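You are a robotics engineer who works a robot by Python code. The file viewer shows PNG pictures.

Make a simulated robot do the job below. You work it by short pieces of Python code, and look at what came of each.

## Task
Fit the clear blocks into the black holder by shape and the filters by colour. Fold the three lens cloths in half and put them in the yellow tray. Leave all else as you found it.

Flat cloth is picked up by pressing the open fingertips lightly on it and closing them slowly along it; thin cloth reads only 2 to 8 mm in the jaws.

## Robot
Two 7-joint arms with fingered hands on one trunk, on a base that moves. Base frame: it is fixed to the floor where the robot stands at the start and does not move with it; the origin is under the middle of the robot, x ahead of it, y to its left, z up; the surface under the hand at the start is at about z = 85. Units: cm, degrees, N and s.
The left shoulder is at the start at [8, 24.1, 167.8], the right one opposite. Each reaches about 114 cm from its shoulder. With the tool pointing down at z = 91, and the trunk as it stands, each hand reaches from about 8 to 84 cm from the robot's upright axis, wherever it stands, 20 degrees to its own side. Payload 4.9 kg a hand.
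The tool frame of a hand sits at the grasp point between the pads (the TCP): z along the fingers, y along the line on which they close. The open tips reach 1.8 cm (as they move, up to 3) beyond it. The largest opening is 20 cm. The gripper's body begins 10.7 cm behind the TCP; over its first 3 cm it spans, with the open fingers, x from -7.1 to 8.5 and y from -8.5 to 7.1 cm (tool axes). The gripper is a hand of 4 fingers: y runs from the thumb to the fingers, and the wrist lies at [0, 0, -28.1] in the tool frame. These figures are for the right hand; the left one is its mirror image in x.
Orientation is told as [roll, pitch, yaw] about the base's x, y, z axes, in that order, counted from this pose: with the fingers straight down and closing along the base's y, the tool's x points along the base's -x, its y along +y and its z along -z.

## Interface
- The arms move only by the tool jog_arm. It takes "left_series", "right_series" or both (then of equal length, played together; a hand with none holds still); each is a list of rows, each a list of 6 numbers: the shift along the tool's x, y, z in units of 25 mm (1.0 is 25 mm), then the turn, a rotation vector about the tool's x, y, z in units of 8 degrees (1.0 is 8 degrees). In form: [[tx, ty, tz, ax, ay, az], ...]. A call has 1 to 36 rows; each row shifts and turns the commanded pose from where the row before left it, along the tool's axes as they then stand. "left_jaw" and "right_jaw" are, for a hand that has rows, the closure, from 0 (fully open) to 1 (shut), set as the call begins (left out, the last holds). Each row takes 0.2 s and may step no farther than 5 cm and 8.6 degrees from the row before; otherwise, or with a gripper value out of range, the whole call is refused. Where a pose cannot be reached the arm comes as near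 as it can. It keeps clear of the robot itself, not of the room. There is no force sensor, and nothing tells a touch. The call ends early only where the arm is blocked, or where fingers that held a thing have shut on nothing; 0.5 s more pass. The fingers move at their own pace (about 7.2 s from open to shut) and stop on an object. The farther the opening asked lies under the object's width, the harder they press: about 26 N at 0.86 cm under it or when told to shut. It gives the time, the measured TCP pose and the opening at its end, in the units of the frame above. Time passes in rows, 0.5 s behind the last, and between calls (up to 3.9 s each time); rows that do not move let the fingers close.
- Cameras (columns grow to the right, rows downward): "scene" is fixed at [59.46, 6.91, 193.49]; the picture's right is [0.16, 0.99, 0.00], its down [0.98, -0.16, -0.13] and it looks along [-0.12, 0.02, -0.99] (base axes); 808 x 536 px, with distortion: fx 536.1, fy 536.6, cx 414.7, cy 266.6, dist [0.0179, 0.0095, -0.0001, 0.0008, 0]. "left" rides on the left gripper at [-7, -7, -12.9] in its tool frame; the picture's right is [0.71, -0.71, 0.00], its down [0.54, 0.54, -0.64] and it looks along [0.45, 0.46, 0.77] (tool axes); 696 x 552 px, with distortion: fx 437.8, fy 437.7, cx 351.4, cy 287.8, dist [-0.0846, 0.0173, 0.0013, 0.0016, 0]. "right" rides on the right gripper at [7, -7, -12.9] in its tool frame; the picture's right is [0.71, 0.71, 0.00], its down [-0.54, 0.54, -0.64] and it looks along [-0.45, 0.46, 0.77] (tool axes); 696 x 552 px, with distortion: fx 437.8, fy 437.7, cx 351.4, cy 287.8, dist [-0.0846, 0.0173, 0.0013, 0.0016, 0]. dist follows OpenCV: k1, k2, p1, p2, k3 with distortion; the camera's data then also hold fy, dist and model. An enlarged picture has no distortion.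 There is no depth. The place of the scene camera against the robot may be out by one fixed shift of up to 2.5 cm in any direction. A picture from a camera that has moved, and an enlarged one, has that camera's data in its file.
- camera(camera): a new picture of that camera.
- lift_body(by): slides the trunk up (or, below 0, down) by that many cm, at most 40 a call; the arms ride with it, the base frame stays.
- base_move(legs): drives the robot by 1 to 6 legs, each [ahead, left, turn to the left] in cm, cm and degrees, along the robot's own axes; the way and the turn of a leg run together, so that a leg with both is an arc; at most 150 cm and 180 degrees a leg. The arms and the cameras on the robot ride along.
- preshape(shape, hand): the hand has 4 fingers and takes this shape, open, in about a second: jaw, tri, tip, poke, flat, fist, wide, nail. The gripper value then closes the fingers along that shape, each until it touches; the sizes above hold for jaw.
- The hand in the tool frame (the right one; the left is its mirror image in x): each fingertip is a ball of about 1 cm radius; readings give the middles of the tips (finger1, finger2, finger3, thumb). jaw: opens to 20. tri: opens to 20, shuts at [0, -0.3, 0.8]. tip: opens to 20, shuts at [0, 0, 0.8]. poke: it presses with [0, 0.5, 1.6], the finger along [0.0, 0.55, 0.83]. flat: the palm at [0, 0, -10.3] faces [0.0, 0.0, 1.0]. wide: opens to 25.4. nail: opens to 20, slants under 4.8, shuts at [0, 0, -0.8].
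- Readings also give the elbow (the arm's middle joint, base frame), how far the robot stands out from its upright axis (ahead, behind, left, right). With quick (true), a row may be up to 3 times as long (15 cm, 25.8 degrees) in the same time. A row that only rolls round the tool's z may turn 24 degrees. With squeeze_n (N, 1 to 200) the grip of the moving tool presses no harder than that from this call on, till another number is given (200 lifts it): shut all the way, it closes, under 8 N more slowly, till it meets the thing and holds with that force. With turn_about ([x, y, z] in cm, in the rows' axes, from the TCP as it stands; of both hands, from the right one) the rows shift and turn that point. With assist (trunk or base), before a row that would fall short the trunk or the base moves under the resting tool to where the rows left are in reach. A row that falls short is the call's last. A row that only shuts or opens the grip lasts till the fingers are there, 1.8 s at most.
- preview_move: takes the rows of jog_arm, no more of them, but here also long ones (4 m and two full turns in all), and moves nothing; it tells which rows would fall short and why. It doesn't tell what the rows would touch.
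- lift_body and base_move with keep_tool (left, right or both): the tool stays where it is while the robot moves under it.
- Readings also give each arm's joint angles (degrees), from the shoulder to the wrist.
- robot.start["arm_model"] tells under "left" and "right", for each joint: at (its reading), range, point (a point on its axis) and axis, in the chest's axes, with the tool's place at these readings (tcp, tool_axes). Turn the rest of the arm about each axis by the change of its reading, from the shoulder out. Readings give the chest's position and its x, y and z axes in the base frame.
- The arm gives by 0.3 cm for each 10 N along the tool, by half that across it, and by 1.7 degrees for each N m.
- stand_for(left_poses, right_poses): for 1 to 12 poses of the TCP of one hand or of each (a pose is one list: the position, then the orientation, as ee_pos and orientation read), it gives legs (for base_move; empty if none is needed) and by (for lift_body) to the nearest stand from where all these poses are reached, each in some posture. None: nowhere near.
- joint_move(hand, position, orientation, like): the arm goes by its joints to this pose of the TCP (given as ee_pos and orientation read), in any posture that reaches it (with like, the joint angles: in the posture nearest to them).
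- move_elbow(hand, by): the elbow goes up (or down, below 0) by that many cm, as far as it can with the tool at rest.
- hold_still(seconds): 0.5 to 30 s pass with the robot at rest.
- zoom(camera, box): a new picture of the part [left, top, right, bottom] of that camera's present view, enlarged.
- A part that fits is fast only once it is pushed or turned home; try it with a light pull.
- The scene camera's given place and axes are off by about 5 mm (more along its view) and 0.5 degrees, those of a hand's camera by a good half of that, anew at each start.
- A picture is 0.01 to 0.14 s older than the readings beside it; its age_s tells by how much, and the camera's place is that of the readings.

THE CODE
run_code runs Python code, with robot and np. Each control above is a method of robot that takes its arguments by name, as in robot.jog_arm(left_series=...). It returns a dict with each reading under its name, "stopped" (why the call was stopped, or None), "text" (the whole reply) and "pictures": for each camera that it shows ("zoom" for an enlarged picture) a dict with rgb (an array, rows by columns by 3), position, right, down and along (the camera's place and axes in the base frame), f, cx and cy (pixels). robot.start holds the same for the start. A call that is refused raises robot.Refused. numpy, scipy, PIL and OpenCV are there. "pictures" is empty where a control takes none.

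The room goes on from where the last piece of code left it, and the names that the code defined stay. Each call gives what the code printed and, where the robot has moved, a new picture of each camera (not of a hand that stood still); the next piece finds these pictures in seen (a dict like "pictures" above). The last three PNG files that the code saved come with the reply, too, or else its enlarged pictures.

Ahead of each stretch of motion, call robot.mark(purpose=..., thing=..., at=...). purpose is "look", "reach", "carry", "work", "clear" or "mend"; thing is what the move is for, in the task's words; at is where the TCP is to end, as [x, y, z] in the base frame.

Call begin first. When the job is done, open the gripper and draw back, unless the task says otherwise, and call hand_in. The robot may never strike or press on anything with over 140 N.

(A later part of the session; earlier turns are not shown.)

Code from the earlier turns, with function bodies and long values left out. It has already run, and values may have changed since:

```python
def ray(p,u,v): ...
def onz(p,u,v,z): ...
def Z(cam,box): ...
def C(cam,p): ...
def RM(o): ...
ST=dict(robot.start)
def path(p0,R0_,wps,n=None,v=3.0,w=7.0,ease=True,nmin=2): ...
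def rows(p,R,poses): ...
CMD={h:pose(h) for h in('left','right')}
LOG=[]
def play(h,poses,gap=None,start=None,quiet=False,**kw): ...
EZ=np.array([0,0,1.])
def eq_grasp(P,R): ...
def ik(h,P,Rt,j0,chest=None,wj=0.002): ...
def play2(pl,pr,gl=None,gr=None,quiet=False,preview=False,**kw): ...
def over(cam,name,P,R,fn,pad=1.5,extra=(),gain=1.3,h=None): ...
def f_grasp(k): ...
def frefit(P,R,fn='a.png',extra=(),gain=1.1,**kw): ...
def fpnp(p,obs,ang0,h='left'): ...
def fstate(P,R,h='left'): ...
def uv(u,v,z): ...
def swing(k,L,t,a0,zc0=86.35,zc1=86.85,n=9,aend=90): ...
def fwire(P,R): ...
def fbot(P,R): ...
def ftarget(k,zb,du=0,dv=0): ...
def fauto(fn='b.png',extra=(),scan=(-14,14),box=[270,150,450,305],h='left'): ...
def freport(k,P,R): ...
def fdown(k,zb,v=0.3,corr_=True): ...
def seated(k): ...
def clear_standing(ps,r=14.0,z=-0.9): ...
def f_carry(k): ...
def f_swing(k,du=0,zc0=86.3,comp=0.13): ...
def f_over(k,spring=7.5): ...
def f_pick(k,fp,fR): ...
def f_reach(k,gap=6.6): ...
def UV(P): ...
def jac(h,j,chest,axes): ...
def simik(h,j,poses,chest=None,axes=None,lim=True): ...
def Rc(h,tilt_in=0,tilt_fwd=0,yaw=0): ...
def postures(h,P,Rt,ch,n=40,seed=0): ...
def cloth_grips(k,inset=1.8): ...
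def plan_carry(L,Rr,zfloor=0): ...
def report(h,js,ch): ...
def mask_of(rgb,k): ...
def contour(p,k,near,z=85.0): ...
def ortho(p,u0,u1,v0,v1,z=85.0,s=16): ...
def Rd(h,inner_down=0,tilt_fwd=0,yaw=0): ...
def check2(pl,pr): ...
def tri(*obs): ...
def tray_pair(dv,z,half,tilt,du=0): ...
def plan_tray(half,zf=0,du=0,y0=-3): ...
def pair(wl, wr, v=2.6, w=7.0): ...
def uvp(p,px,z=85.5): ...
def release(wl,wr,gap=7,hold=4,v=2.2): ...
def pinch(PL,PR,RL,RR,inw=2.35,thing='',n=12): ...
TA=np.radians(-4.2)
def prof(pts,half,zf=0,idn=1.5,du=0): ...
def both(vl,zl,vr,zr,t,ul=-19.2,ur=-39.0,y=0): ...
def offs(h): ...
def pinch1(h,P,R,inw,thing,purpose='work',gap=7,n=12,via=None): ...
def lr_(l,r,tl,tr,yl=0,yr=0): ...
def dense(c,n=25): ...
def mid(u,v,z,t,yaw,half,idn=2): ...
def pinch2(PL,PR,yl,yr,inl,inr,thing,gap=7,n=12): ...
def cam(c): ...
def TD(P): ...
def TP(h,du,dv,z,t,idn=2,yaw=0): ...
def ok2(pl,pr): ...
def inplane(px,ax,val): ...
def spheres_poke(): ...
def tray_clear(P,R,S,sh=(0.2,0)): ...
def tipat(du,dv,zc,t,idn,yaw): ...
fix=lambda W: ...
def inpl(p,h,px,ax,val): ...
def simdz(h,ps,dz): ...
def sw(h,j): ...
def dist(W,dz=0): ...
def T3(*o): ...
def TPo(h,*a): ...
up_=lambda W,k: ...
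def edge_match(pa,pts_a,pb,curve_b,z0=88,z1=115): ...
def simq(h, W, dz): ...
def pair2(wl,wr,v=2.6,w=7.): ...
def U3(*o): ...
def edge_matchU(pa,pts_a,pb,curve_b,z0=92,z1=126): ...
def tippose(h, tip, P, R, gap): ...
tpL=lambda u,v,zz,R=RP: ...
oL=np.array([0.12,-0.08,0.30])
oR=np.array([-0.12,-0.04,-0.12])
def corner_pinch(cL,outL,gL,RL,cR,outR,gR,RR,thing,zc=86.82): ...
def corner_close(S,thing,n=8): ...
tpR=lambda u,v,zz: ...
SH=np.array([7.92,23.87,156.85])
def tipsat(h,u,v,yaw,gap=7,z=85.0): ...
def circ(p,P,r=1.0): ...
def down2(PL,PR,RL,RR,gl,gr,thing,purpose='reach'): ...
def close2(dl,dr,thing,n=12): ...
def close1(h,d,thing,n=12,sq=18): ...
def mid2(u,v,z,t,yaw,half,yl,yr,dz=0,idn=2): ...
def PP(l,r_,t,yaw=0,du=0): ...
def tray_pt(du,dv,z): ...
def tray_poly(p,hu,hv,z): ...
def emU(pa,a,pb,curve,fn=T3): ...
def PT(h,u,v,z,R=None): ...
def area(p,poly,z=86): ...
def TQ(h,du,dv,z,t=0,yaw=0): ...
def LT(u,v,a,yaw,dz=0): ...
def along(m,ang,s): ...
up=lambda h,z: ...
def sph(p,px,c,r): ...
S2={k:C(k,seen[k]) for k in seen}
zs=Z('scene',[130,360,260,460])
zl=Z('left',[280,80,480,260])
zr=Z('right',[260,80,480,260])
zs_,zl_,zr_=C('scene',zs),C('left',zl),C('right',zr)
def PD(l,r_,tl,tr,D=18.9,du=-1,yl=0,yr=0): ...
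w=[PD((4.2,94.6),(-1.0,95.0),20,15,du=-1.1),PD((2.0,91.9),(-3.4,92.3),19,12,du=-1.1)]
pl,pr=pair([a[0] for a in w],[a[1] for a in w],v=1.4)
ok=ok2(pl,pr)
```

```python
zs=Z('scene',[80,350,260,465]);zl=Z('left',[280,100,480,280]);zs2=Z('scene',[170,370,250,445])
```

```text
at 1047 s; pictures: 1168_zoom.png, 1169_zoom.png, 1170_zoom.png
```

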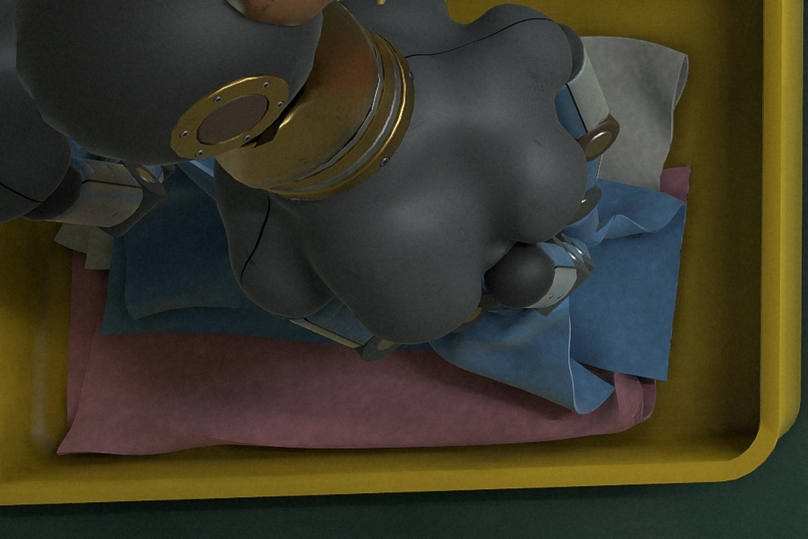

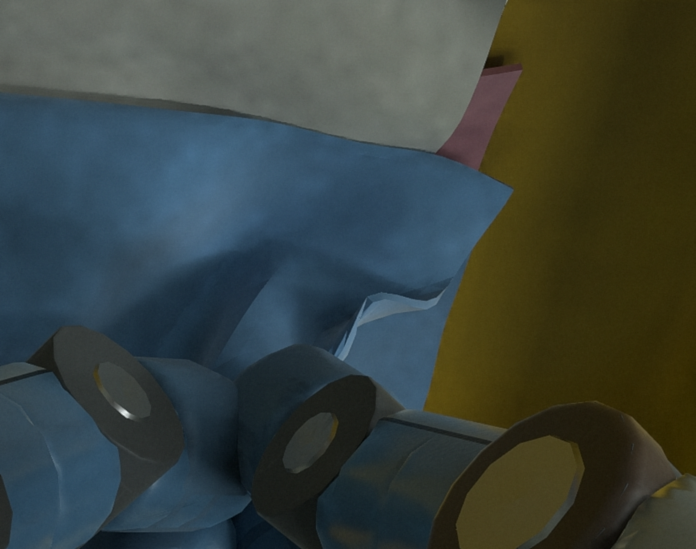

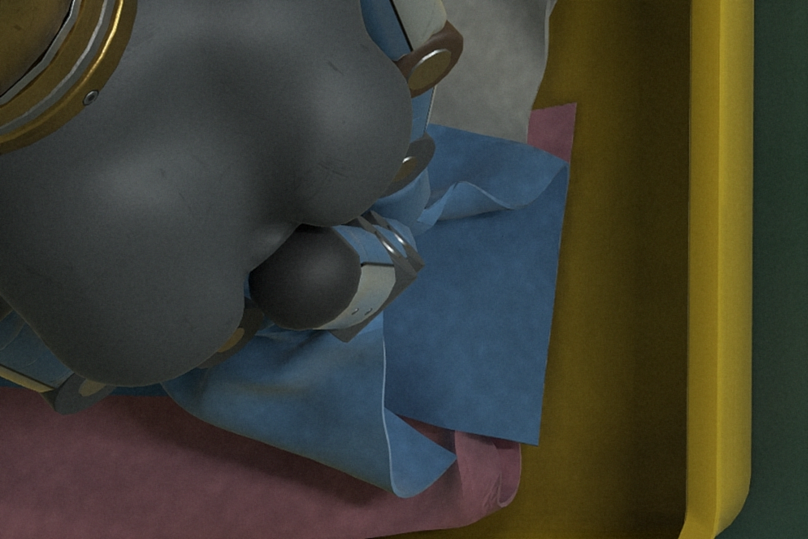

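```python
w=[PD((-0.4,90.6),(-4.5,90.6),16,10,du=-1.0),PD((-2.2,88.9),(-5.0,88.8),14,8,du=-1.0,D=19.0)]
pl,pr=pair([a[0] for a in w],[a[1] for a in w],v=1.2)
ok=ok2(pl,pr);print(len(pl),ok)
print([round(float(np.linalg.norm(a[0]+oL-b[0]-oR)),2) for a,b in zip(pl,pr)])
if ok:
    robot.mark(purpose='work',thing='blue lens cloth',at=[float(x) for x in pl[-1][0]])
    r=play2(pl,pr)
zs=Z('scene',[80,335,260,465])
```

```text
7 True
[18.89, 18.89, 18.9, 18.9, 18.94, 18.98, 19.0]
left t 1049.1 pos [61.91, -33.25, 88.84] ori [8.7, 11.0, -140.2] gap 0.0 | cmd [ 62.05 -32.95  88.6 ] [   8.63   11.25 -140.47] 
  j [-48.3, 43.8, -7.6, 36.7, -6.6, -72.1, 4.6] elbow [30.2, -1.5, 127.4] tips [[-0.84, 0.3, 0.6], [0.02, 1.55, 0.37], [0.82, 0.27, 1.15], [-0.03, -0.6, 0.98]] stopped None
right t 1049.1 pos [57.3, -51.41, 88.88] ori [4.6, -7.2, -52.1] gap 0.07 | cmd [ 57.36 -51.34  88.92] [  4.27  -7.06 -51.97] 
  j [-2.5, 9.9, 37.4, 92.9, -3.8, -92.3, -73.5] elbow [19.1, -26.1, 113.3] tips [[1.11, 0.06, 0.79], [0.07, 1.23, 0.73], [-1.37, 0.14, 0.92], [-0.03, -0.8, 0.9]] stopped None
at 1049 s; pictures: scene, right, left, 1173_zoom.png
```

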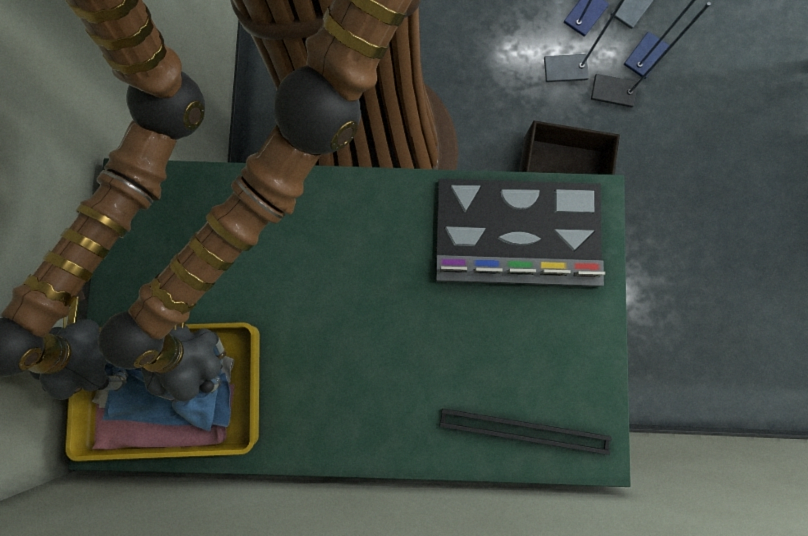

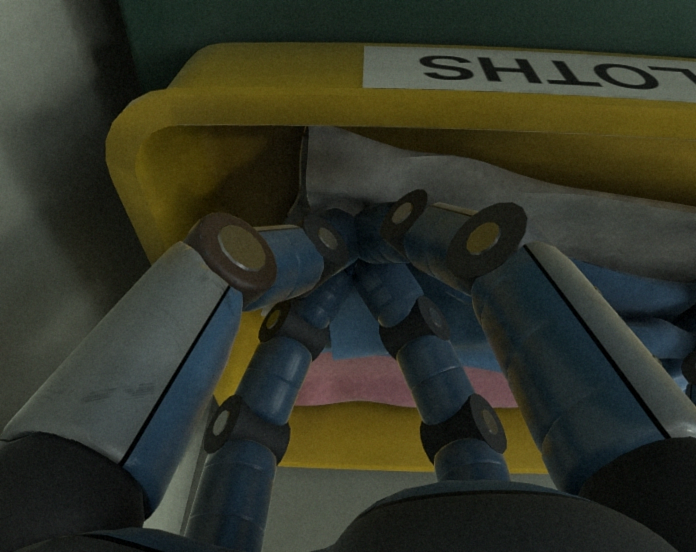

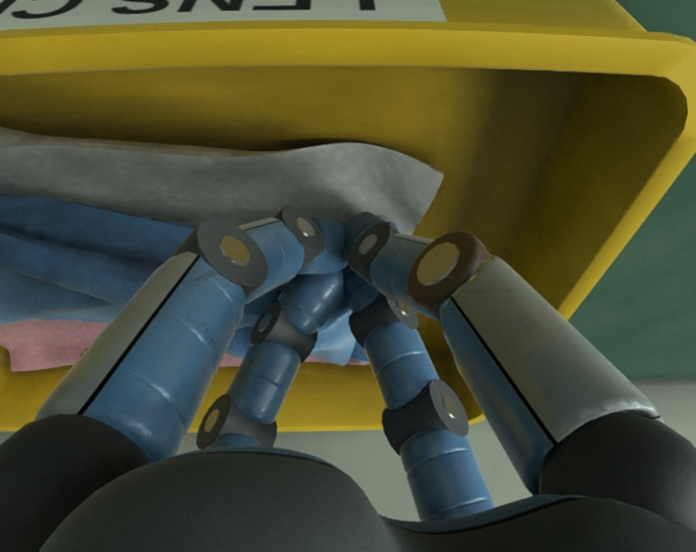

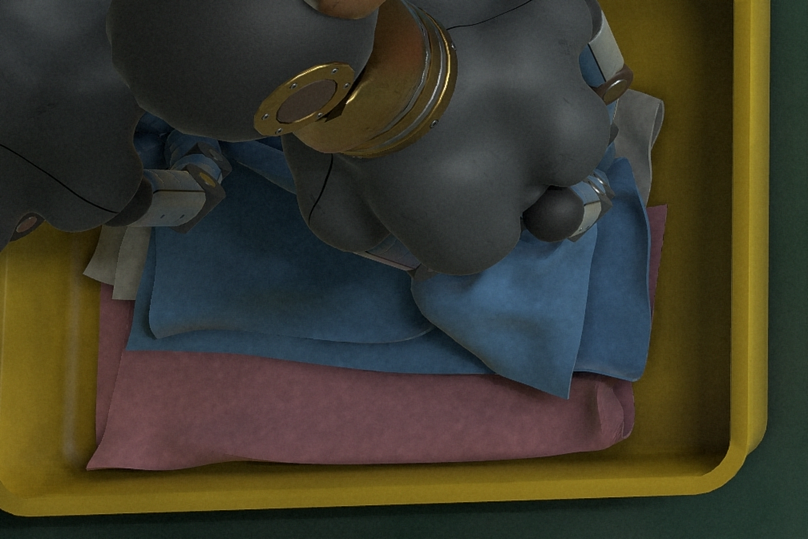

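```python
p,R=CMD['left'];a_=np.array([np.cos(TA),np.sin(TA)])
tg=TPo('left',8.8,-2.6,89.2,14,2,22)
print(np.linalg.norm(tg[0]+oL-CMD['right'][0]-oR))
ps=path(p,R,[tg],v=1.0,w=5.0)
rw=rows(p,R,ps);t=robot.preview_move(left_series=rw.tolist())['text'];print(t)
if 'every row is in reach' in t:
    robot.mark(purpose='work',thing='blue lens cloth',at=[float(x) for x in tg[0]])
    r=play('left',ps)
zs=Z('scene',[80,335,260,465])
```

```text
19.349726080302162
every row is in reach
left fingertips at the last pose, as now bent (base frame): [[61.6, -33.5, 88.4], [62.9, -33.5, 89.0], [62.5, -32.1, 88.2], [61.2, -32.3, 88.1]]
left t 1056.0 pos [61.59, -32.69, 89.18] ori [8.3, 11.0, -118.5] gap 0.0 | cmd [ 61.7 -32.5  88.9] [   8.63   11.25 -118.47] 
  j [-50.3, 49.7, -5.3, 26.0, -9.9, -72.6, 27.2] elbow [31.2, -4.3, 131.0] tips [[-0.84, 0.3, 0.6], [-0.13, 1.49, 0.48], [0.82, 0.27, 1.15], [-0.03, -0.6, 0.98]] stopped None
at 1056 s; pictures: scene, left, 1177_zoom.png
```

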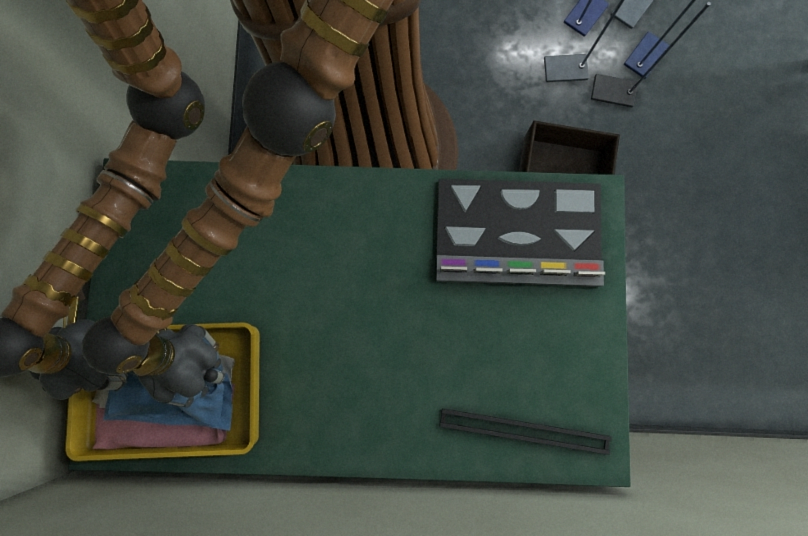

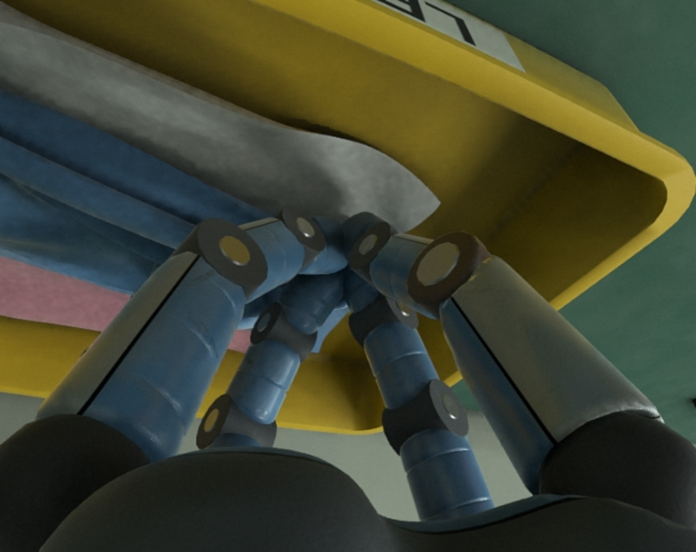

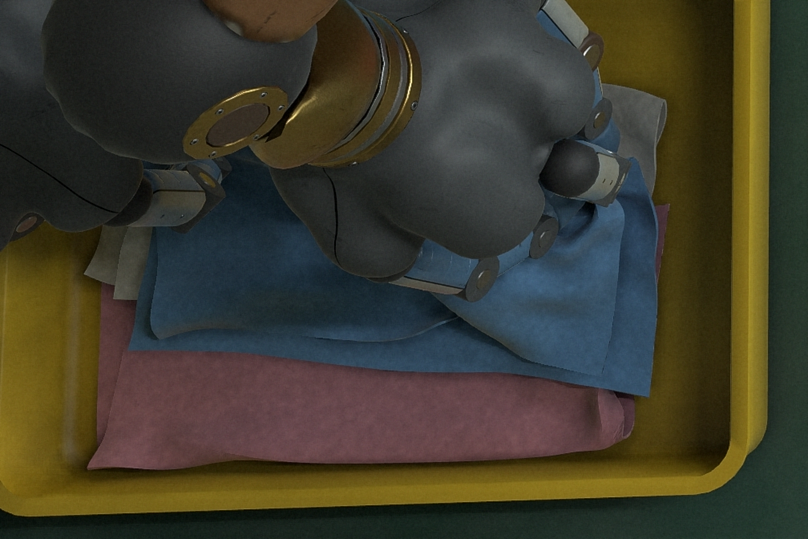

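```python
pL,RL=CMD['left'];pR,RR=CMD['right']
robot.mark(purpose='clear',thing='blue lens cloth',at=[float(x) for x in pL+7*EZ])
zz=[0,0,0,0,0,.2,.5,1.1,2.0,3.2,4.6,6.0,7.0,7.5]
r=play2([(pL+z*EZ,RL) for z in zz],[(pR+z*EZ,RR) for z in zz],gl=3.2,gr=3.2)
zs=Z('scene',[80,335,260,465])
```

```text
left t 1060.5 pos [61.6, -32.75, 96.62] ori [8.3, 11.1, -118.5] gap 3.15 | cmd [ 61.7 -32.5  96.4] [   8.63   11.25 -118.47] 
  j [-49.5, 44.9, -5.4, 45.6, -9.8, -87.2, 24.2] elbow [30.1, -2.3, 128.0] tips [[-2.48, 0.0, 0.79], [0.02, 2.58, 0.78], [2.62, -0.03, 0.74], [-0.03, -2.59, 0.79]] stopped None
right t 1060.5 pos [57.25, -51.4, 96.32] ori [4.5, -7.3, -52.1] gap 3.17 | cmd [ 57.36 -51.34  96.42] [  4.27  -7.06 -51.97] 
  j [-1.7, 11.7, 36.4, 101.4, -5.0, -102.2, -74.2] elbow [20.5, -26.1, 113.7] tips [[2.53, -0.04, 0.77], [0.01, 2.62, 0.8], [-2.59, -0.02, 0.81], [-0.02, -2.6, 0.79]] stopped None
at 1061 s; pictures: scene, right, left, 1180_zoom.png
```

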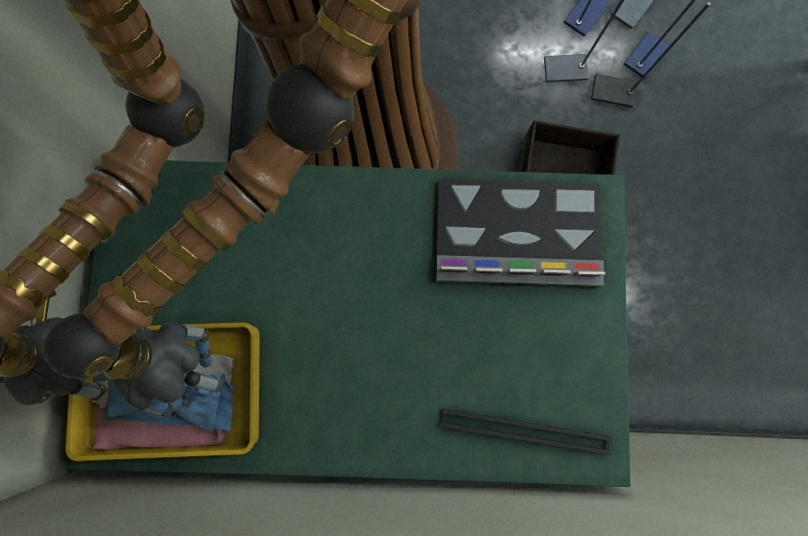

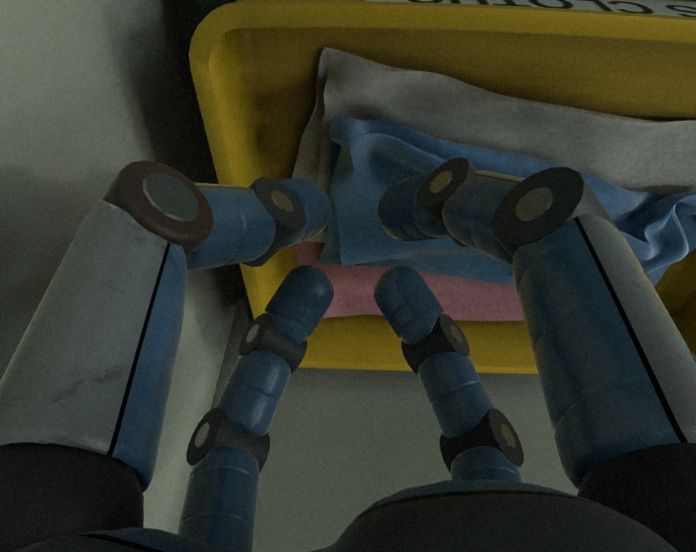

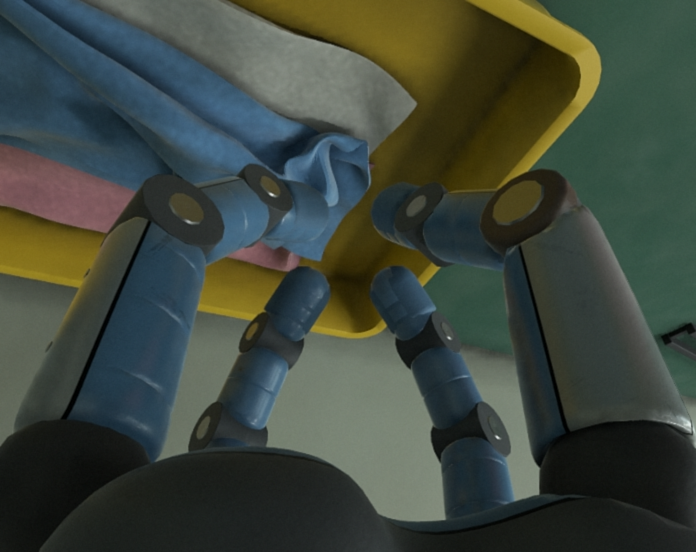

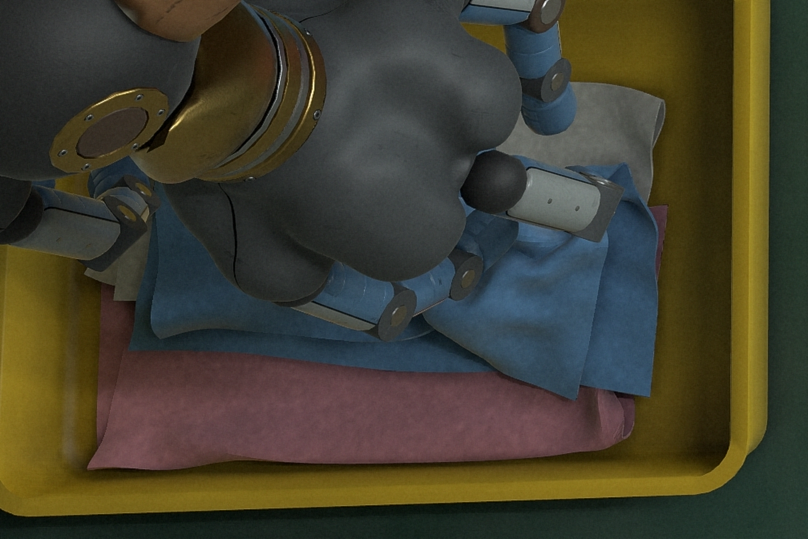

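```python
S3={k:C(k,seen[k]) for k in seen};zs3=C('scene',zs)
zl=Z('left',[0,0,400,300]);zr=Z('right',[290,60,696,330]);zl2=Z('left',[230,100,400,280])
```

```text
at 1061 s; pictures: 1182_zoom.png, 1183_zoom.png, 1184_zoom.png
```

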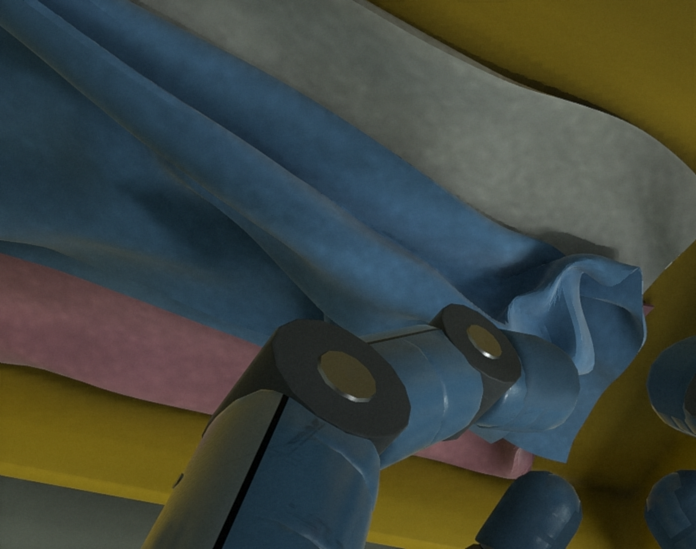

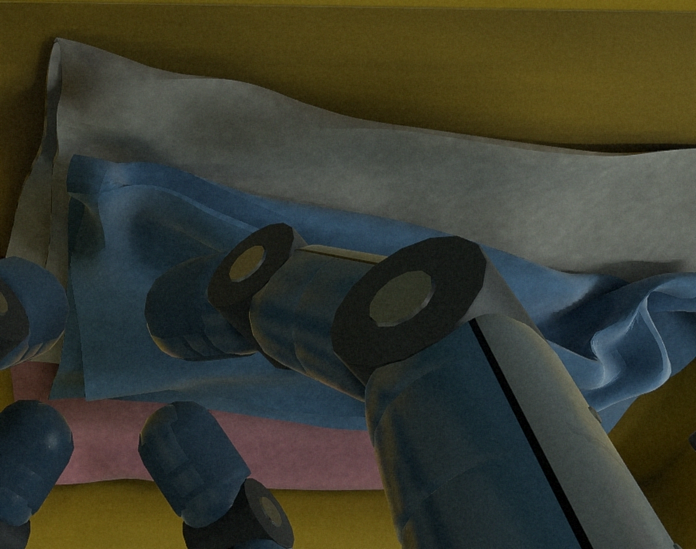

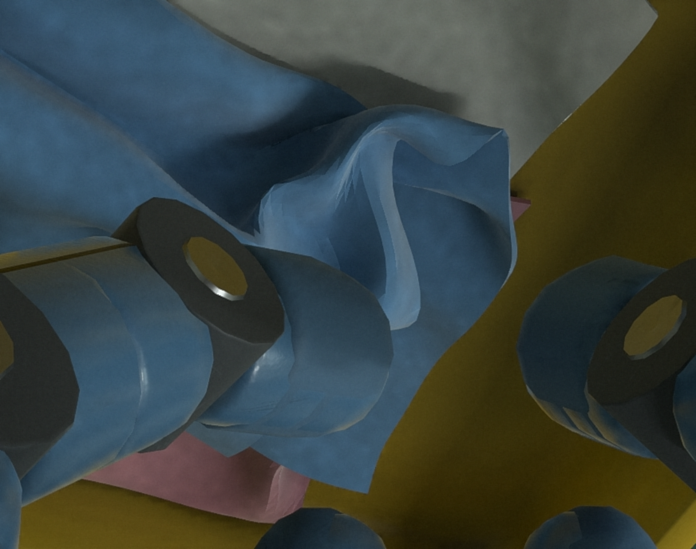

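```python
zl_,zr_,zl2_=C('left',zl),C('right',zr),C('left',zl2)
print('lowL',T3((zs3,650,396),(zl2_,368,492)),'topL',T3((zs3,577,400),(zl2_,226,455)))
print('lowR',T3((zs3,130,349),(zr_,52,400)),'topR',T3((zs3,158,339),(zr_,86,400)))
print('creaseL',T3((zs3,625,163),(zl2_,505,130)),'crumple',T3((zl2_,395,138),(zr_,648,305)))
for z in (87,88): print('creaseR',TD(onz(zr_,72,156,z)),[TD(onz(zr_,*p,z)).tolist() for p in[(160,162),(300,203),(480,243),(560,270)]])
for e in LOG[-75:]:
    try:
        l=np.array(e['left_ee_pos']);r_=np.array(e['right_ee_pos'])
        if (abs(TD(l)[0])<16 and l[2]<88.6) or (abs(TD(r_)[0])<16 and r_[2]<88.6): print(e['t'],TD(l),l[2],e['left_finger_gap'],e['left_orientation'],'|',TD(r_),r_[2],e['right_finger_gap'],e['right_orientation'])
    except Exception as ex: pass
```

```text
lowL ([11.2, 8.3], 86.68, 1.6) topL ([7.7, 8.4], 86.44, 0.4)
lowR ([-13.2, 5.3], 86.01, 0.4) topR ([-11.7, 4.9], 86.41, 0.4)
creaseL ([10.1, -2.4], 86.95, 1.8) crumple ([8.5, -1.0], 86.53, 11.3)
creaseR [-11.9  -6.3] [[-9.2, -6.1], [-4.7, -4.8], [1.4, -3.5], [4.4, -2.5]]
creaseR [-11.8  -6.8] [[-9.3, -6.6], [-5.0, -5.4], [0.8, -4.1], [3.7, -3.2]]
828.9 [8.4 3. ] 87.63 0.79 [18.0, 17.2, -138.8] | [-9.8  0.2] 87.64 0.59 [0.2, 0.1, -51.5]
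830.8 [8.4 3. ] 87.63 0.77 [18.3, 17.0, -138.8] | [-12.    1.5] 87.68 0.37 [0.3, 0.2, -51.4]
833.3 [ 6.1 -3.2] 90.41 0.75 [7.8, 7.3, -141.1] | [-12.2   1.6] 87.68 0.4 [0.1, -0.3, -51.2]
835.0 [ 5.6 -3.6] 87.37 0.77 [7.1, 7.0, -141.2] | [-12.2   1.6] 87.67 0.44 [0.1, -0.5, -51.2]
837.1 [ 9.6 -4.8] 87.4 0.66 [6.6, 6.0, -141.2] | [-12.2   1.6] 87.66 0.64 [0.1, -0.3, -51.4]
at 1061 s; pictures: none, as the robot has not moved
```

```python
print([k for k in ['W','SH','wrist'] if k in globals()])
# knuckles from the left picture S2 (closed hand)
c=S2['left']
pl0=np.array([68.35,-34.05,102.94]);Rl0=RM([10.0,12.6,-140.3])
def inpl(px,ax,off):
    o,d=ray(c,*px);o=Rl0.T@(o-pl0);d=Rl0.T@d;t=(off-o[ax])/d[ax];return np.round(o+t*d,2)
for nm,px in[('A dip',(368,243)),('A pip',(438,265)),('B dip',(303,228)),('B pip',(234,250))]:
    print(nm,'x=-1.1',inpl(px,0,-1.1),'y=-1.1',inpl(px,1,-1.1))
```

```text
['W', 'SH']
A dip x=-1.1 [-1.1  -1.99 -1.31] y=-1.1 [-0.08 -1.1   0.68]
A pip x=-1.1 [-1.1  -4.24 -4.63] y=-1.1 [ 5.14 -1.1   4.18]
B dip x=-1.1 [-1.1   1.96  4.07] y=-1.1 [-3.12 -1.1  -1.65]
B pip x=-1.1 [-1.1   9.61 10.05] y=-1.1 [-4.97 -1.1  -4.7 ]
at 1061 s; pictures: none, as the robot has not moved
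```

```python
FP=[(1.25,0.8,1.0),(2.9,-1.5,1.15),(5.0,-4.65,1.5),(5.4,-10.3,1.6)]
def fingerpts(P):
    p,R=P;out=[]
    for ax in(R[:,0],-R[:,0],R[:,1],-R[:,1]):
        for (a,b) in zip(FP[:-1],FP[1:]):
            for t in np.linspace(0,1,6):
                q=np.array(a)*(1-t)+np.array(b)*t;out.append((p+ax*q[0]+R[:,2]*q[1],q[2]))
    return out
def rimclear(P):
    m=99
    for X,r_ in fingerpts(P):
        d=TD(X);e=max(0,min(16.3-abs(d[0]),11.1-abs(d[1])));m=min(m,np.hypot(e,max(0,X[2]-90))-r_)
    return round(float(m),2)
def low(P):
    p,R=P;return sorted([(round(float((p+ax*1.25+R[:,2]*.8)[2]-1),2),TD(p+ax*1.25+R[:,2]*.8).tolist()) for ax in(R[:,0],-R[:,0],R[:,1],-R[:,1])])
print('white pin',low(TP('left',8.4,3,87.63,25,0)), low(TP('right',-9.8,.2,87.64,0,0))[0], low(TP('left',5.6,-3.6,87.37,10,0))[0])
for t,i,y in[(28,0,0),(30,0,0),(22,-8,0),(20,-10,0),(18,-12,0),(22,0,-20),(24,0,-25),(22,0,-35),(20,0,-40),(22,0,-45),(20,-8,-10),(18,-10,-15)]:
    A=TP('left',5.3,5.0,87.9,t,i,y);B=TP('left',9.0,5.2,87.9,t,i,y)
    print(t,i,y,'dist',dist(A),dist(B),'rim',rimclear(A),rimclear(B),'low',[a[0] for a in low(A)],low(A)[0][1])
```

```text
white pin [(85.53, [7.5, 2.5]), (85.53, [9.3, 2.5]), (86.28, [7.5, 4.1]), (86.28, [9.3, 4.1])] (85.84, [-10.7, -0.7]) (85.43, [4.7, -4.3])
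28 0 0 dist 88.1 86.0 rim 3.85 2.32 low [85.78, 85.78, 86.61, 86.61] [4.4, 4.6]
30 0 0 dist 87.8 85.7 rim 3.88 2.3 low [85.77, 85.77, 86.65, 86.65] [4.4, 4.6]
22 -8 0 dist 87.1 85.2 rim 3.34 1.7 low [85.72, 85.95, 86.38, 86.61] [6.1, 4.5]
20 -10 0 dist 87.1 85.2 rim 3.21 1.53 low [85.71, 86.0, 86.32, 86.61] [6.0, 4.5]
18 -12 0 dist 87.1 85.3 rim 2.97 1.43 low [85.71, 86.06, 86.25, 86.6] [6.0, 4.5]
22 0 -20 dist 87.5 85.6 rim 2.85 0.97 low [85.83, 85.83, 86.49, 86.49] [4.6, 4.2]
24 0 -25 dist 86.7 84.8 rim 2.76 0.53 low [85.81, 85.81, 86.53, 86.53] [4.7, 4.2]
22 0 -35 dist 87.0 85.1 rim 2.41 0.24 low [85.83, 85.83, 86.49, 86.49] [4.9, 4.1]
20 0 -40 dist 87.6 85.8 rim 2.2 0.26 low [85.85, 85.85, 86.45, 86.45] [5.0, 4.0]
22 0 -45 dist 87.0 85.3 rim 2.22 0.07 low [85.83, 85.83, 86.49, 86.49] [5.0, 4.0]
20 -8 -10 dist 87.2 85.3 rim 2.74 0.96 low [85.74, 85.97, 86.34, 86.57] [6.1, 4.6]
18 -10 -15 dist 87.5 85.7 rim 2.26 0.58 low [85.73, 86.02, 86.28, 86.57] [6.1, 4.7]
at 1061 s; pictures: none, as the robot has not moved
```

```python
print(SH,ST['chest position'])
A=TPo('left',5.6,5.5,87.9,20,-4,0);print(dist(A),dist(A,4),dist(A,6),dist(A,8))
rw=rows(*CMD['left'],[A]);print(robot.preview_move(left_series=rw.tolist())['text'])
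for t,i in[(26,-8),(28,-8),(30,-8),(28,-12),(26,-14)]:
  for du,dv in[(6.0,4.0),(6.0,5.0)]:
    A=TP('left',du,dv,87.9,t,i,0);B=TP('left',du+3.4,dv+.2,87.9,t,i,0)
    print(t,i,du,dv,'dist',dist(A),dist(B),'rim',rimclear(A),rimclear(B),'low',[a[0] for a in low(A)],low(A)[0][1])
```

```text
[  7.92  23.87 156.85] [0.56, -0.36, 156.78]
88.7 86.8 85.9 85.1
left hand would fall short: row 1 (row 1: the arm is stretched; short by 4.1 cm and 8.0 degrees; the last pose is in reach with the trunk moved by -5.0 cm; with assist the robot looks for a place from which the rows are in reach)
left fingertips at the last pose, as now bent (base frame): [[67.6, -38.5, 86.6], [71.0, -39.0, 87.9], [71.5, -35.3, 87.6], [68.1, -34.9, 86.4]]
26 -8 6.0 4.0 dist 85.3 83.5 rim 4.47 1.18 low [85.69, 85.91, 86.46, 86.69] [6.8, 3.6]
26 -8 6.0 5.0 dist 85.9 84.2 rim 3.61 1.18 low [85.69, 85.91, 86.46, 86.69] [6.8, 4.6]
28 -8 6.0 4.0 dist 85.0 83.2 rim 4.43 1.11 low [85.68, 85.89, 86.51, 86.72] [6.8, 3.6]
28 -8 6.0 5.0 dist 85.6 83.8 rim 3.71 1.11 low [85.68, 85.89, 86.51, 86.72] [6.8, 4.6]
30 -8 6.0 4.0 dist 84.7 82.9 rim 4.37 1.06 low [85.67, 85.88, 86.55, 86.76] [6.8, 3.7]
30 -8 6.0 5.0 dist 85.3 83.5 rim 3.75 1.06 low [85.67, 85.88, 86.55, 86.76] [6.8, 4.7]
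28 -12 6.0 4.0 dist 84.1 82.4 rim 3.96 0.75 low [85.63, 85.96, 86.46, 86.79] [6.7, 3.7]
28 -12 6.0 5.0 dist 84.8 83.1 rim 3.6 0.75 low [85.63, 85.96, 86.46, 86.79] [6.7, 4.7]
26 -14 6.0 4.0 dist 84.1 82.4 rim 3.79 0.56 low [85.62, 86.01, 86.4, 86.78] [6.7, 3.6]
26 -14 6.0 5.0 dist 84.7 83.1 rim 3.39 0.56 low [85.62, 86.01, 86.4, 86.78] [6.7, 4.6]
at 1061 s; pictures: scene
```

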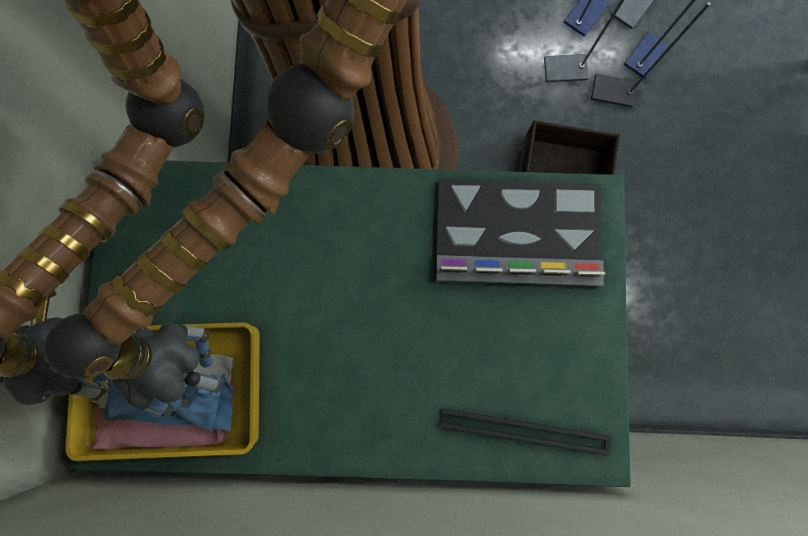

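```python
HL=TPo('left',6.0,4.6,91.3,29,-8,0);HR=TQ('right',-9.6,1.8,91.0)
ML=TPo('left',7.0,2.0,95.0,23,-4,8);MR=TQ('right',-9.9,-0.5,94.8,3)
pl,pr=pair([ML,HL],[MR,HR],v=1.6,w=5.5);ok=ok2(pl,pr);print(len(pl),ok);check2(pl,pr)
if ok:
    robot.mark(purpose='reach',thing='blue lens cloth',at=[float(x) for x in HL[0]])
    r=play2(pl,pr,gl=0.5,gr=0.5)
print(offs('left'),offs('right'))
zs=Z('scene',[80,335,260,465])
```

```text
9 True
left j3 -11..-6 j4min 40 j6min -85 j7 5..23 elbowU 3..6 elbow r min 30 zmin 126 wristU min -24
right j3 34..36 j4min 76 j6min -103 j7 -76..-75 elbowU -22..-22 elbow r min 34 zmin 114 wristU min -39
left t 1062.8 pos [68.38, -36.32, 91.28] ori [26.2, 14.7, -140.0] gap 0.88 | cmd [ 68.53 -36.1   91.  ] [  26.34   14.88 -140.13] 
  j [-44.8, 40.1, -11.5, 43.1, -9.8, -57.2, 5.2] elbow [30.0, 1.1, 125.3] tips [[-1.16, 0.01, 0.73], [0.01, 1.39, 0.72], [1.12, -0.02, 0.7], [-0.03, -1.26, 0.73]] stopped None
right t 1062.8 pos [64.13, -51.43, 91.09] ori [0.4, 0.1, -51.6] gap 0.92 | cmd [ 64.2  -51.32  91.12] [  0.     0.   -51.56] 
  j [2.0, 24.9, 35.6, 77.7, -13.9, -97.8, -75.3] elbow [29.8, -27.2, 117.7] tips [[1.1, 0.04, 0.68], [0.1, 1.34, 0.66], [-1.11, -0.05, 0.7], [-0.05, -1.2, 0.7]] stopped None
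[-0.15 -0.22  0.28] [-0.07 -0.11 -0.03]
at 1063 s; pictures: scene, right, left, 1189_zoom.png
```

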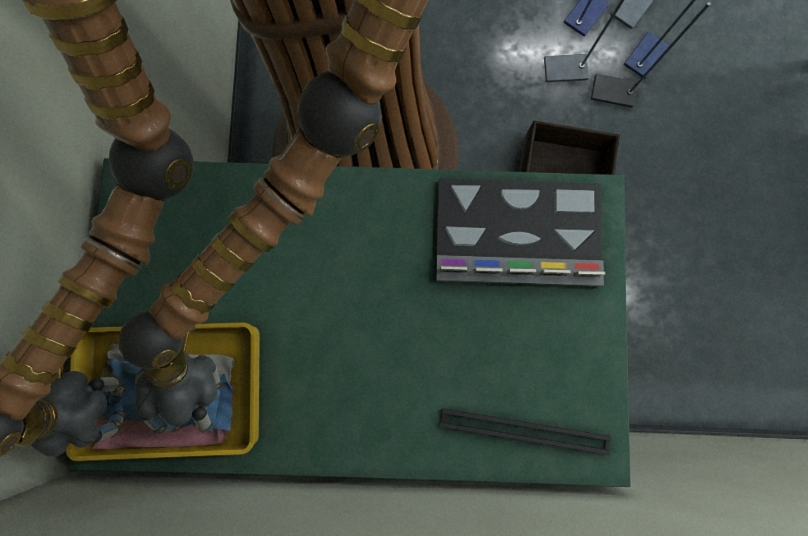

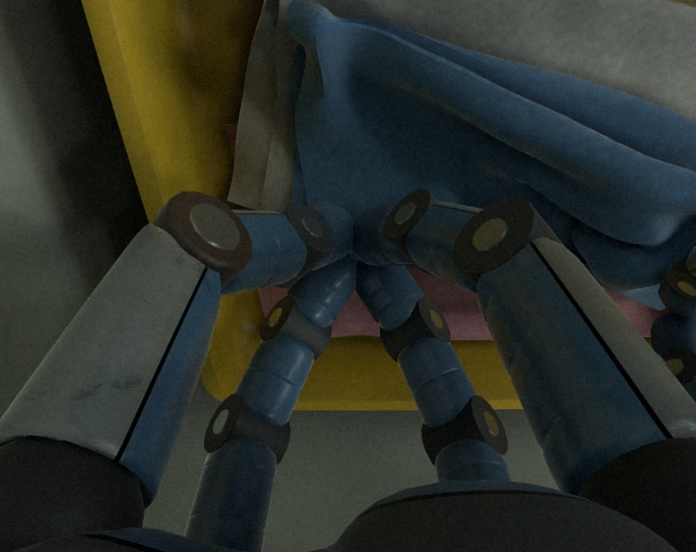

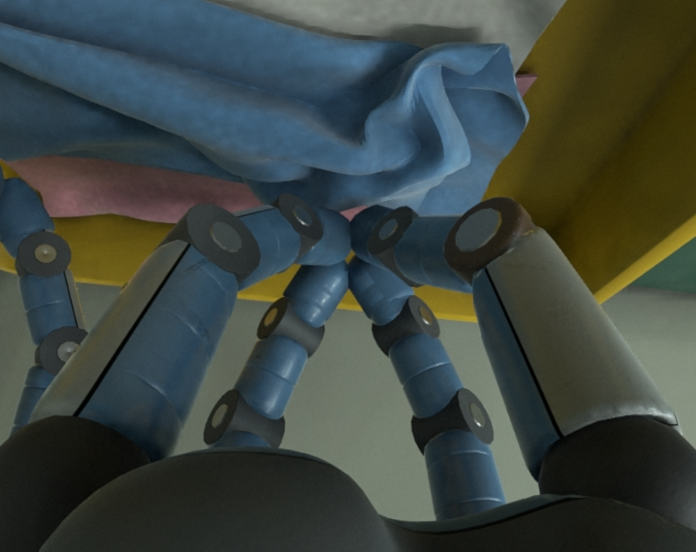

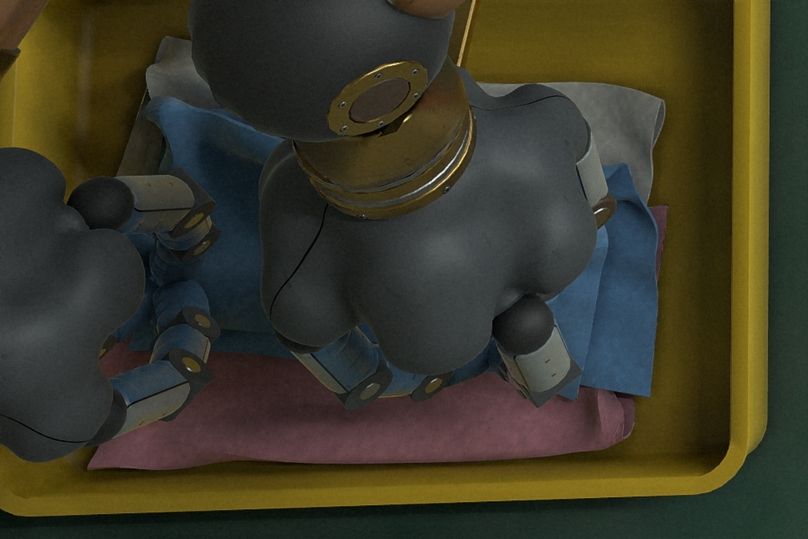

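```python
S4={k:C(k,seen[k]) for k in seen}
zl4=C('left',Z('left',[320,20,560,220]));zl5=C('left',Z('left',[0,0,400,260]));zr4=C('right',Z('right',[270,0,696,320]))
```

```text
at 1063 s; pictures: 1191_zoom.png, 1192_zoom.png, 1193_zoom.png
```

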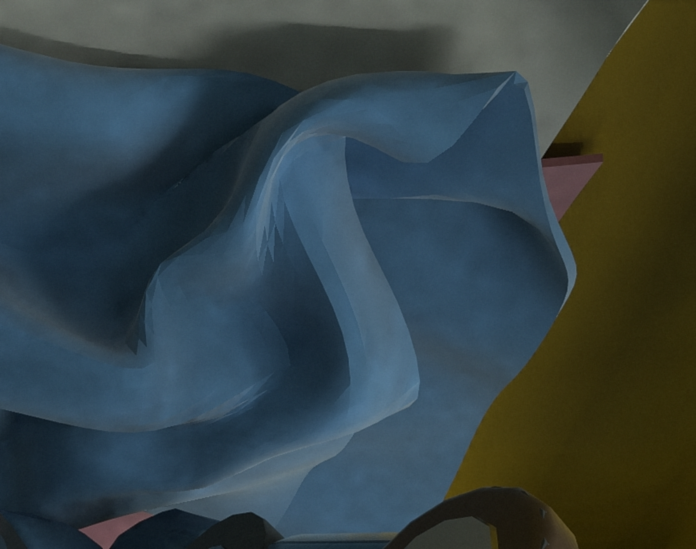

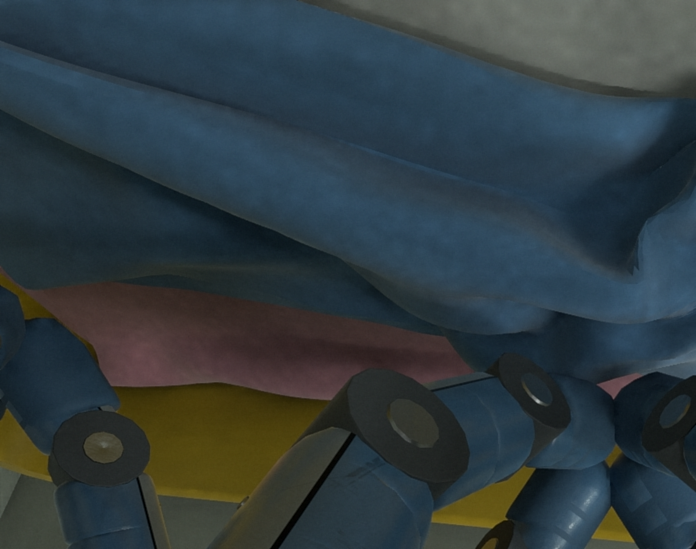

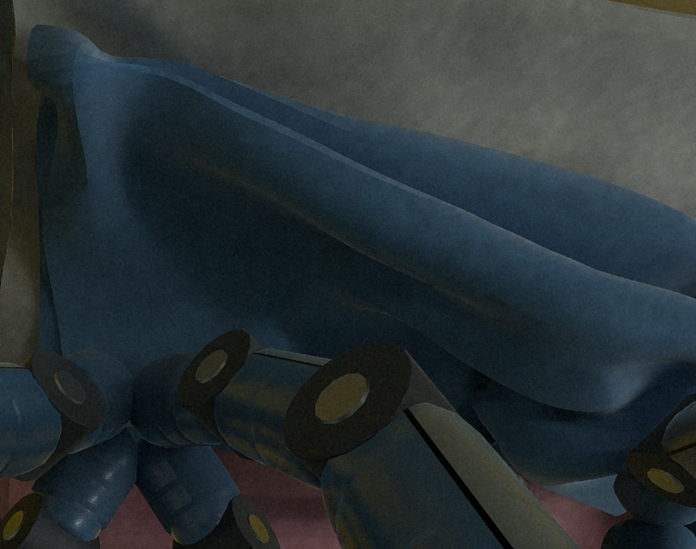

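```python
DL=TPo('left',6.0,4.6,88.1,29,-8,0);DR=TQ('right',-9.6,1.8,87.9)
pl,pr=pair([(DL[0]+1.2*EZ,DL[1]),DL],[(DR[0]+1.2*EZ,DR[1]),DR],v=1.0);ok=ok2(pl,pr)
if ok:
    robot.mark(purpose='reach',thing='blue lens cloth',at=[float(x) for x in DL[0]])
    r=play2(pl,pr)
    print(offs('left'),offs('right'))
    if not r['stopped'] and offs('left')[2]<0.65:
        E=TPo('left',9.3,5.5,88.1,28,-7,0);print(rimclear(TP('left',9.3,5.5,88.1,28,-7,0)),dist(E))
        robot.mark(purpose='work',thing='blue lens cloth',at=[float(x) for x in E[0]])
        r=play('left',path(*CMD['left'],[E],v=0.6))
        print(offs('left'),offs('right'))
zs=Z('scene',[80,335,260,465])
```

```text
left t 1064.5 pos [68.34, -36.39, 88.08] ori [26.2, 14.7, -140.0] gap 0.66 | cmd [ 68.53 -36.1   87.8 ] [  26.34   14.88 -140.13] 
  j [-45.7, 42.7, -11.7, 33.6, -10.5, -50.6, 7.5] elbow [30.7, -0.2, 126.8] tips [[-1.02, 0.16, 0.66], [0.01, 1.39, 0.72], [0.97, 0.06, 0.72], [0.03, -1.11, 0.7]] stopped None
right t 1064.5 pos [64.14, -51.36, 87.9] ori [0.4, 0.1, -51.6] gap 0.92 | cmd [ 64.2  -51.32  88.02] [  0.     0.   -51.56] 
  j [2.7, 24.6, 35.5, 73.4, -13.6, -93.5, -74.9] elbow [29.6, -27.4, 117.7] tips [[0.95, -0.02, 0.6], [0.02, 1.12, 0.58], [-0.86, 0.05, 0.55], [0.05, -1.12, 0.62]] stopped None
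[-0.19 -0.29  0.28] [-0.06 -0.04 -0.12]
1.39 84.2
left t 1066.6 pos [69.64, -33.15, 88.07] ori [24.8, 14.6, -140.0] gap 0.55 | cmd [ 69.8  -32.93  87.8 ] [  24.97   14.83 -140.01] 
  j [-42.8, 39.8, -11.2, 39.3, -9.1, -54.0, 3.5] elbow [30.7, 2.0, 125.2] tips [[-1.02, 0.16, 0.66], [-0.01, 1.26, 0.8], [1.13, 0.12, 0.72], [-0.01, -1.11, 0.81]] stopped None
[-0.16 -0.22  0.27] [-0.05 -0.05 -0.1 ]
at 1067 s; pictures: scene, right, left, 1197_zoom.png
```

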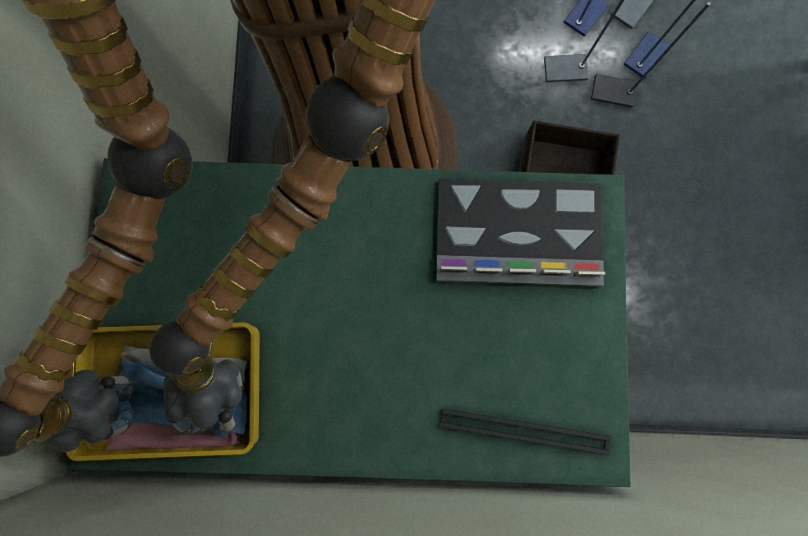

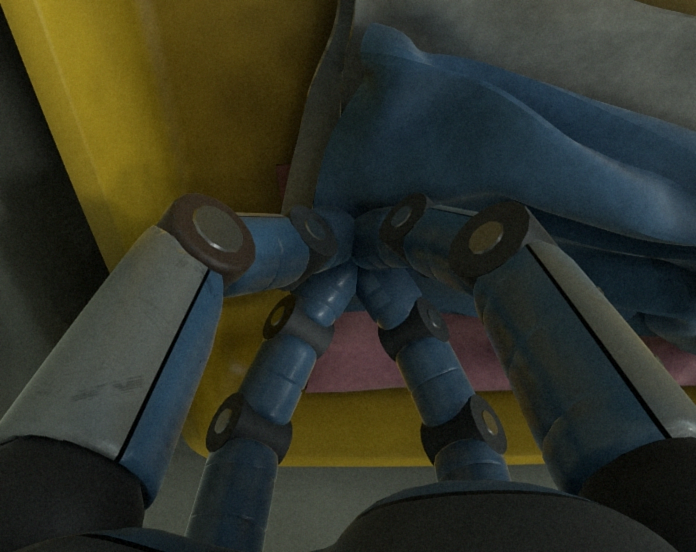

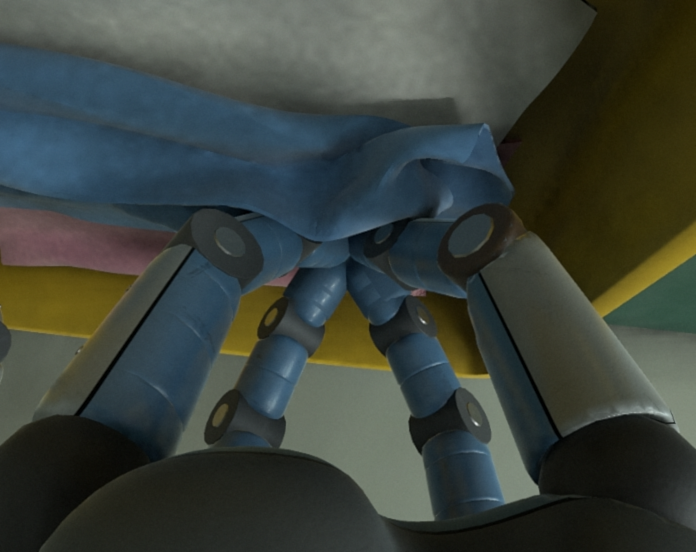

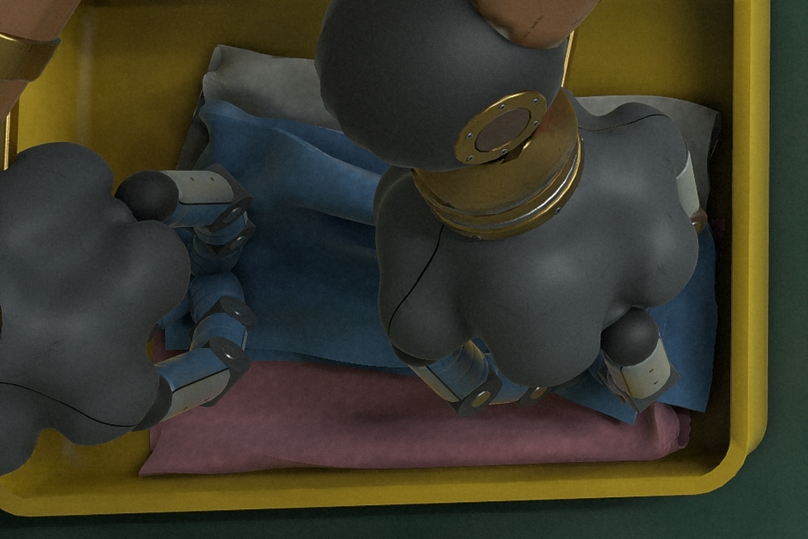

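```python
A=TQ('right',-9.5,1.8,87.4);B=TQ('right',-12.2,1.5,87.4);print(rimclear(TP('right',-12.2,1.5,87.4,0,0)))
ps=path(*CMD['right'],[A],n=3)+[A]
robot.mark(purpose='work',thing='blue lens cloth',at=[float(x) for x in B[0]])
r=play('right',ps);print(offs('right'))
if not r['stopped'] and offs('right')[2]<0.35:
    r=play('right',path(*CMD['right'],[B],v=0.55));print(offs('right'),offs('left'))
zs=Z('scene',[80,335,260,465])
```

```text
0.08
right t 1068.0 pos [64.17, -51.35, 87.65] ori [0.5, 0.0, -51.6] gap 0.84 | cmd [ 64.22 -51.22  87.52] [  0.     0.   -51.56] 
  j [2.8, 24.6, 35.4, 73.0, -13.5, -93.0, -74.8] elbow [29.6, -27.4, 117.7] tips [[0.95, -0.02, 0.6], [0.02, 1.15, 0.61], [-0.86, 0.05, 0.55], [0.02, -1.1, 0.68]] stopped None
[-0.05 -0.13  0.13]
right t 1069.7 pos [63.57, -53.88, 87.52] ori [0.4, 0.1, -51.7] gap 0.84 | cmd [ 63.61 -53.87  87.52] [  0.     0.   -51.56] 
  j [5.7, 25.6, 35.4, 71.4, -14.0, -92.4, -77.2] elbow [30.1, -28.6, 118.0] tips [[0.95, -0.02, 0.6], [0.07, 1.25, 0.7], [-0.86, 0.05, 0.55], [0.02, -1.1, 0.68]] stopped None
[-0.04 -0.01 -0.  ] [-0.18 -0.25  0.3 ]
at 1070 s; pictures: scene, right, 1201_zoom.png
```

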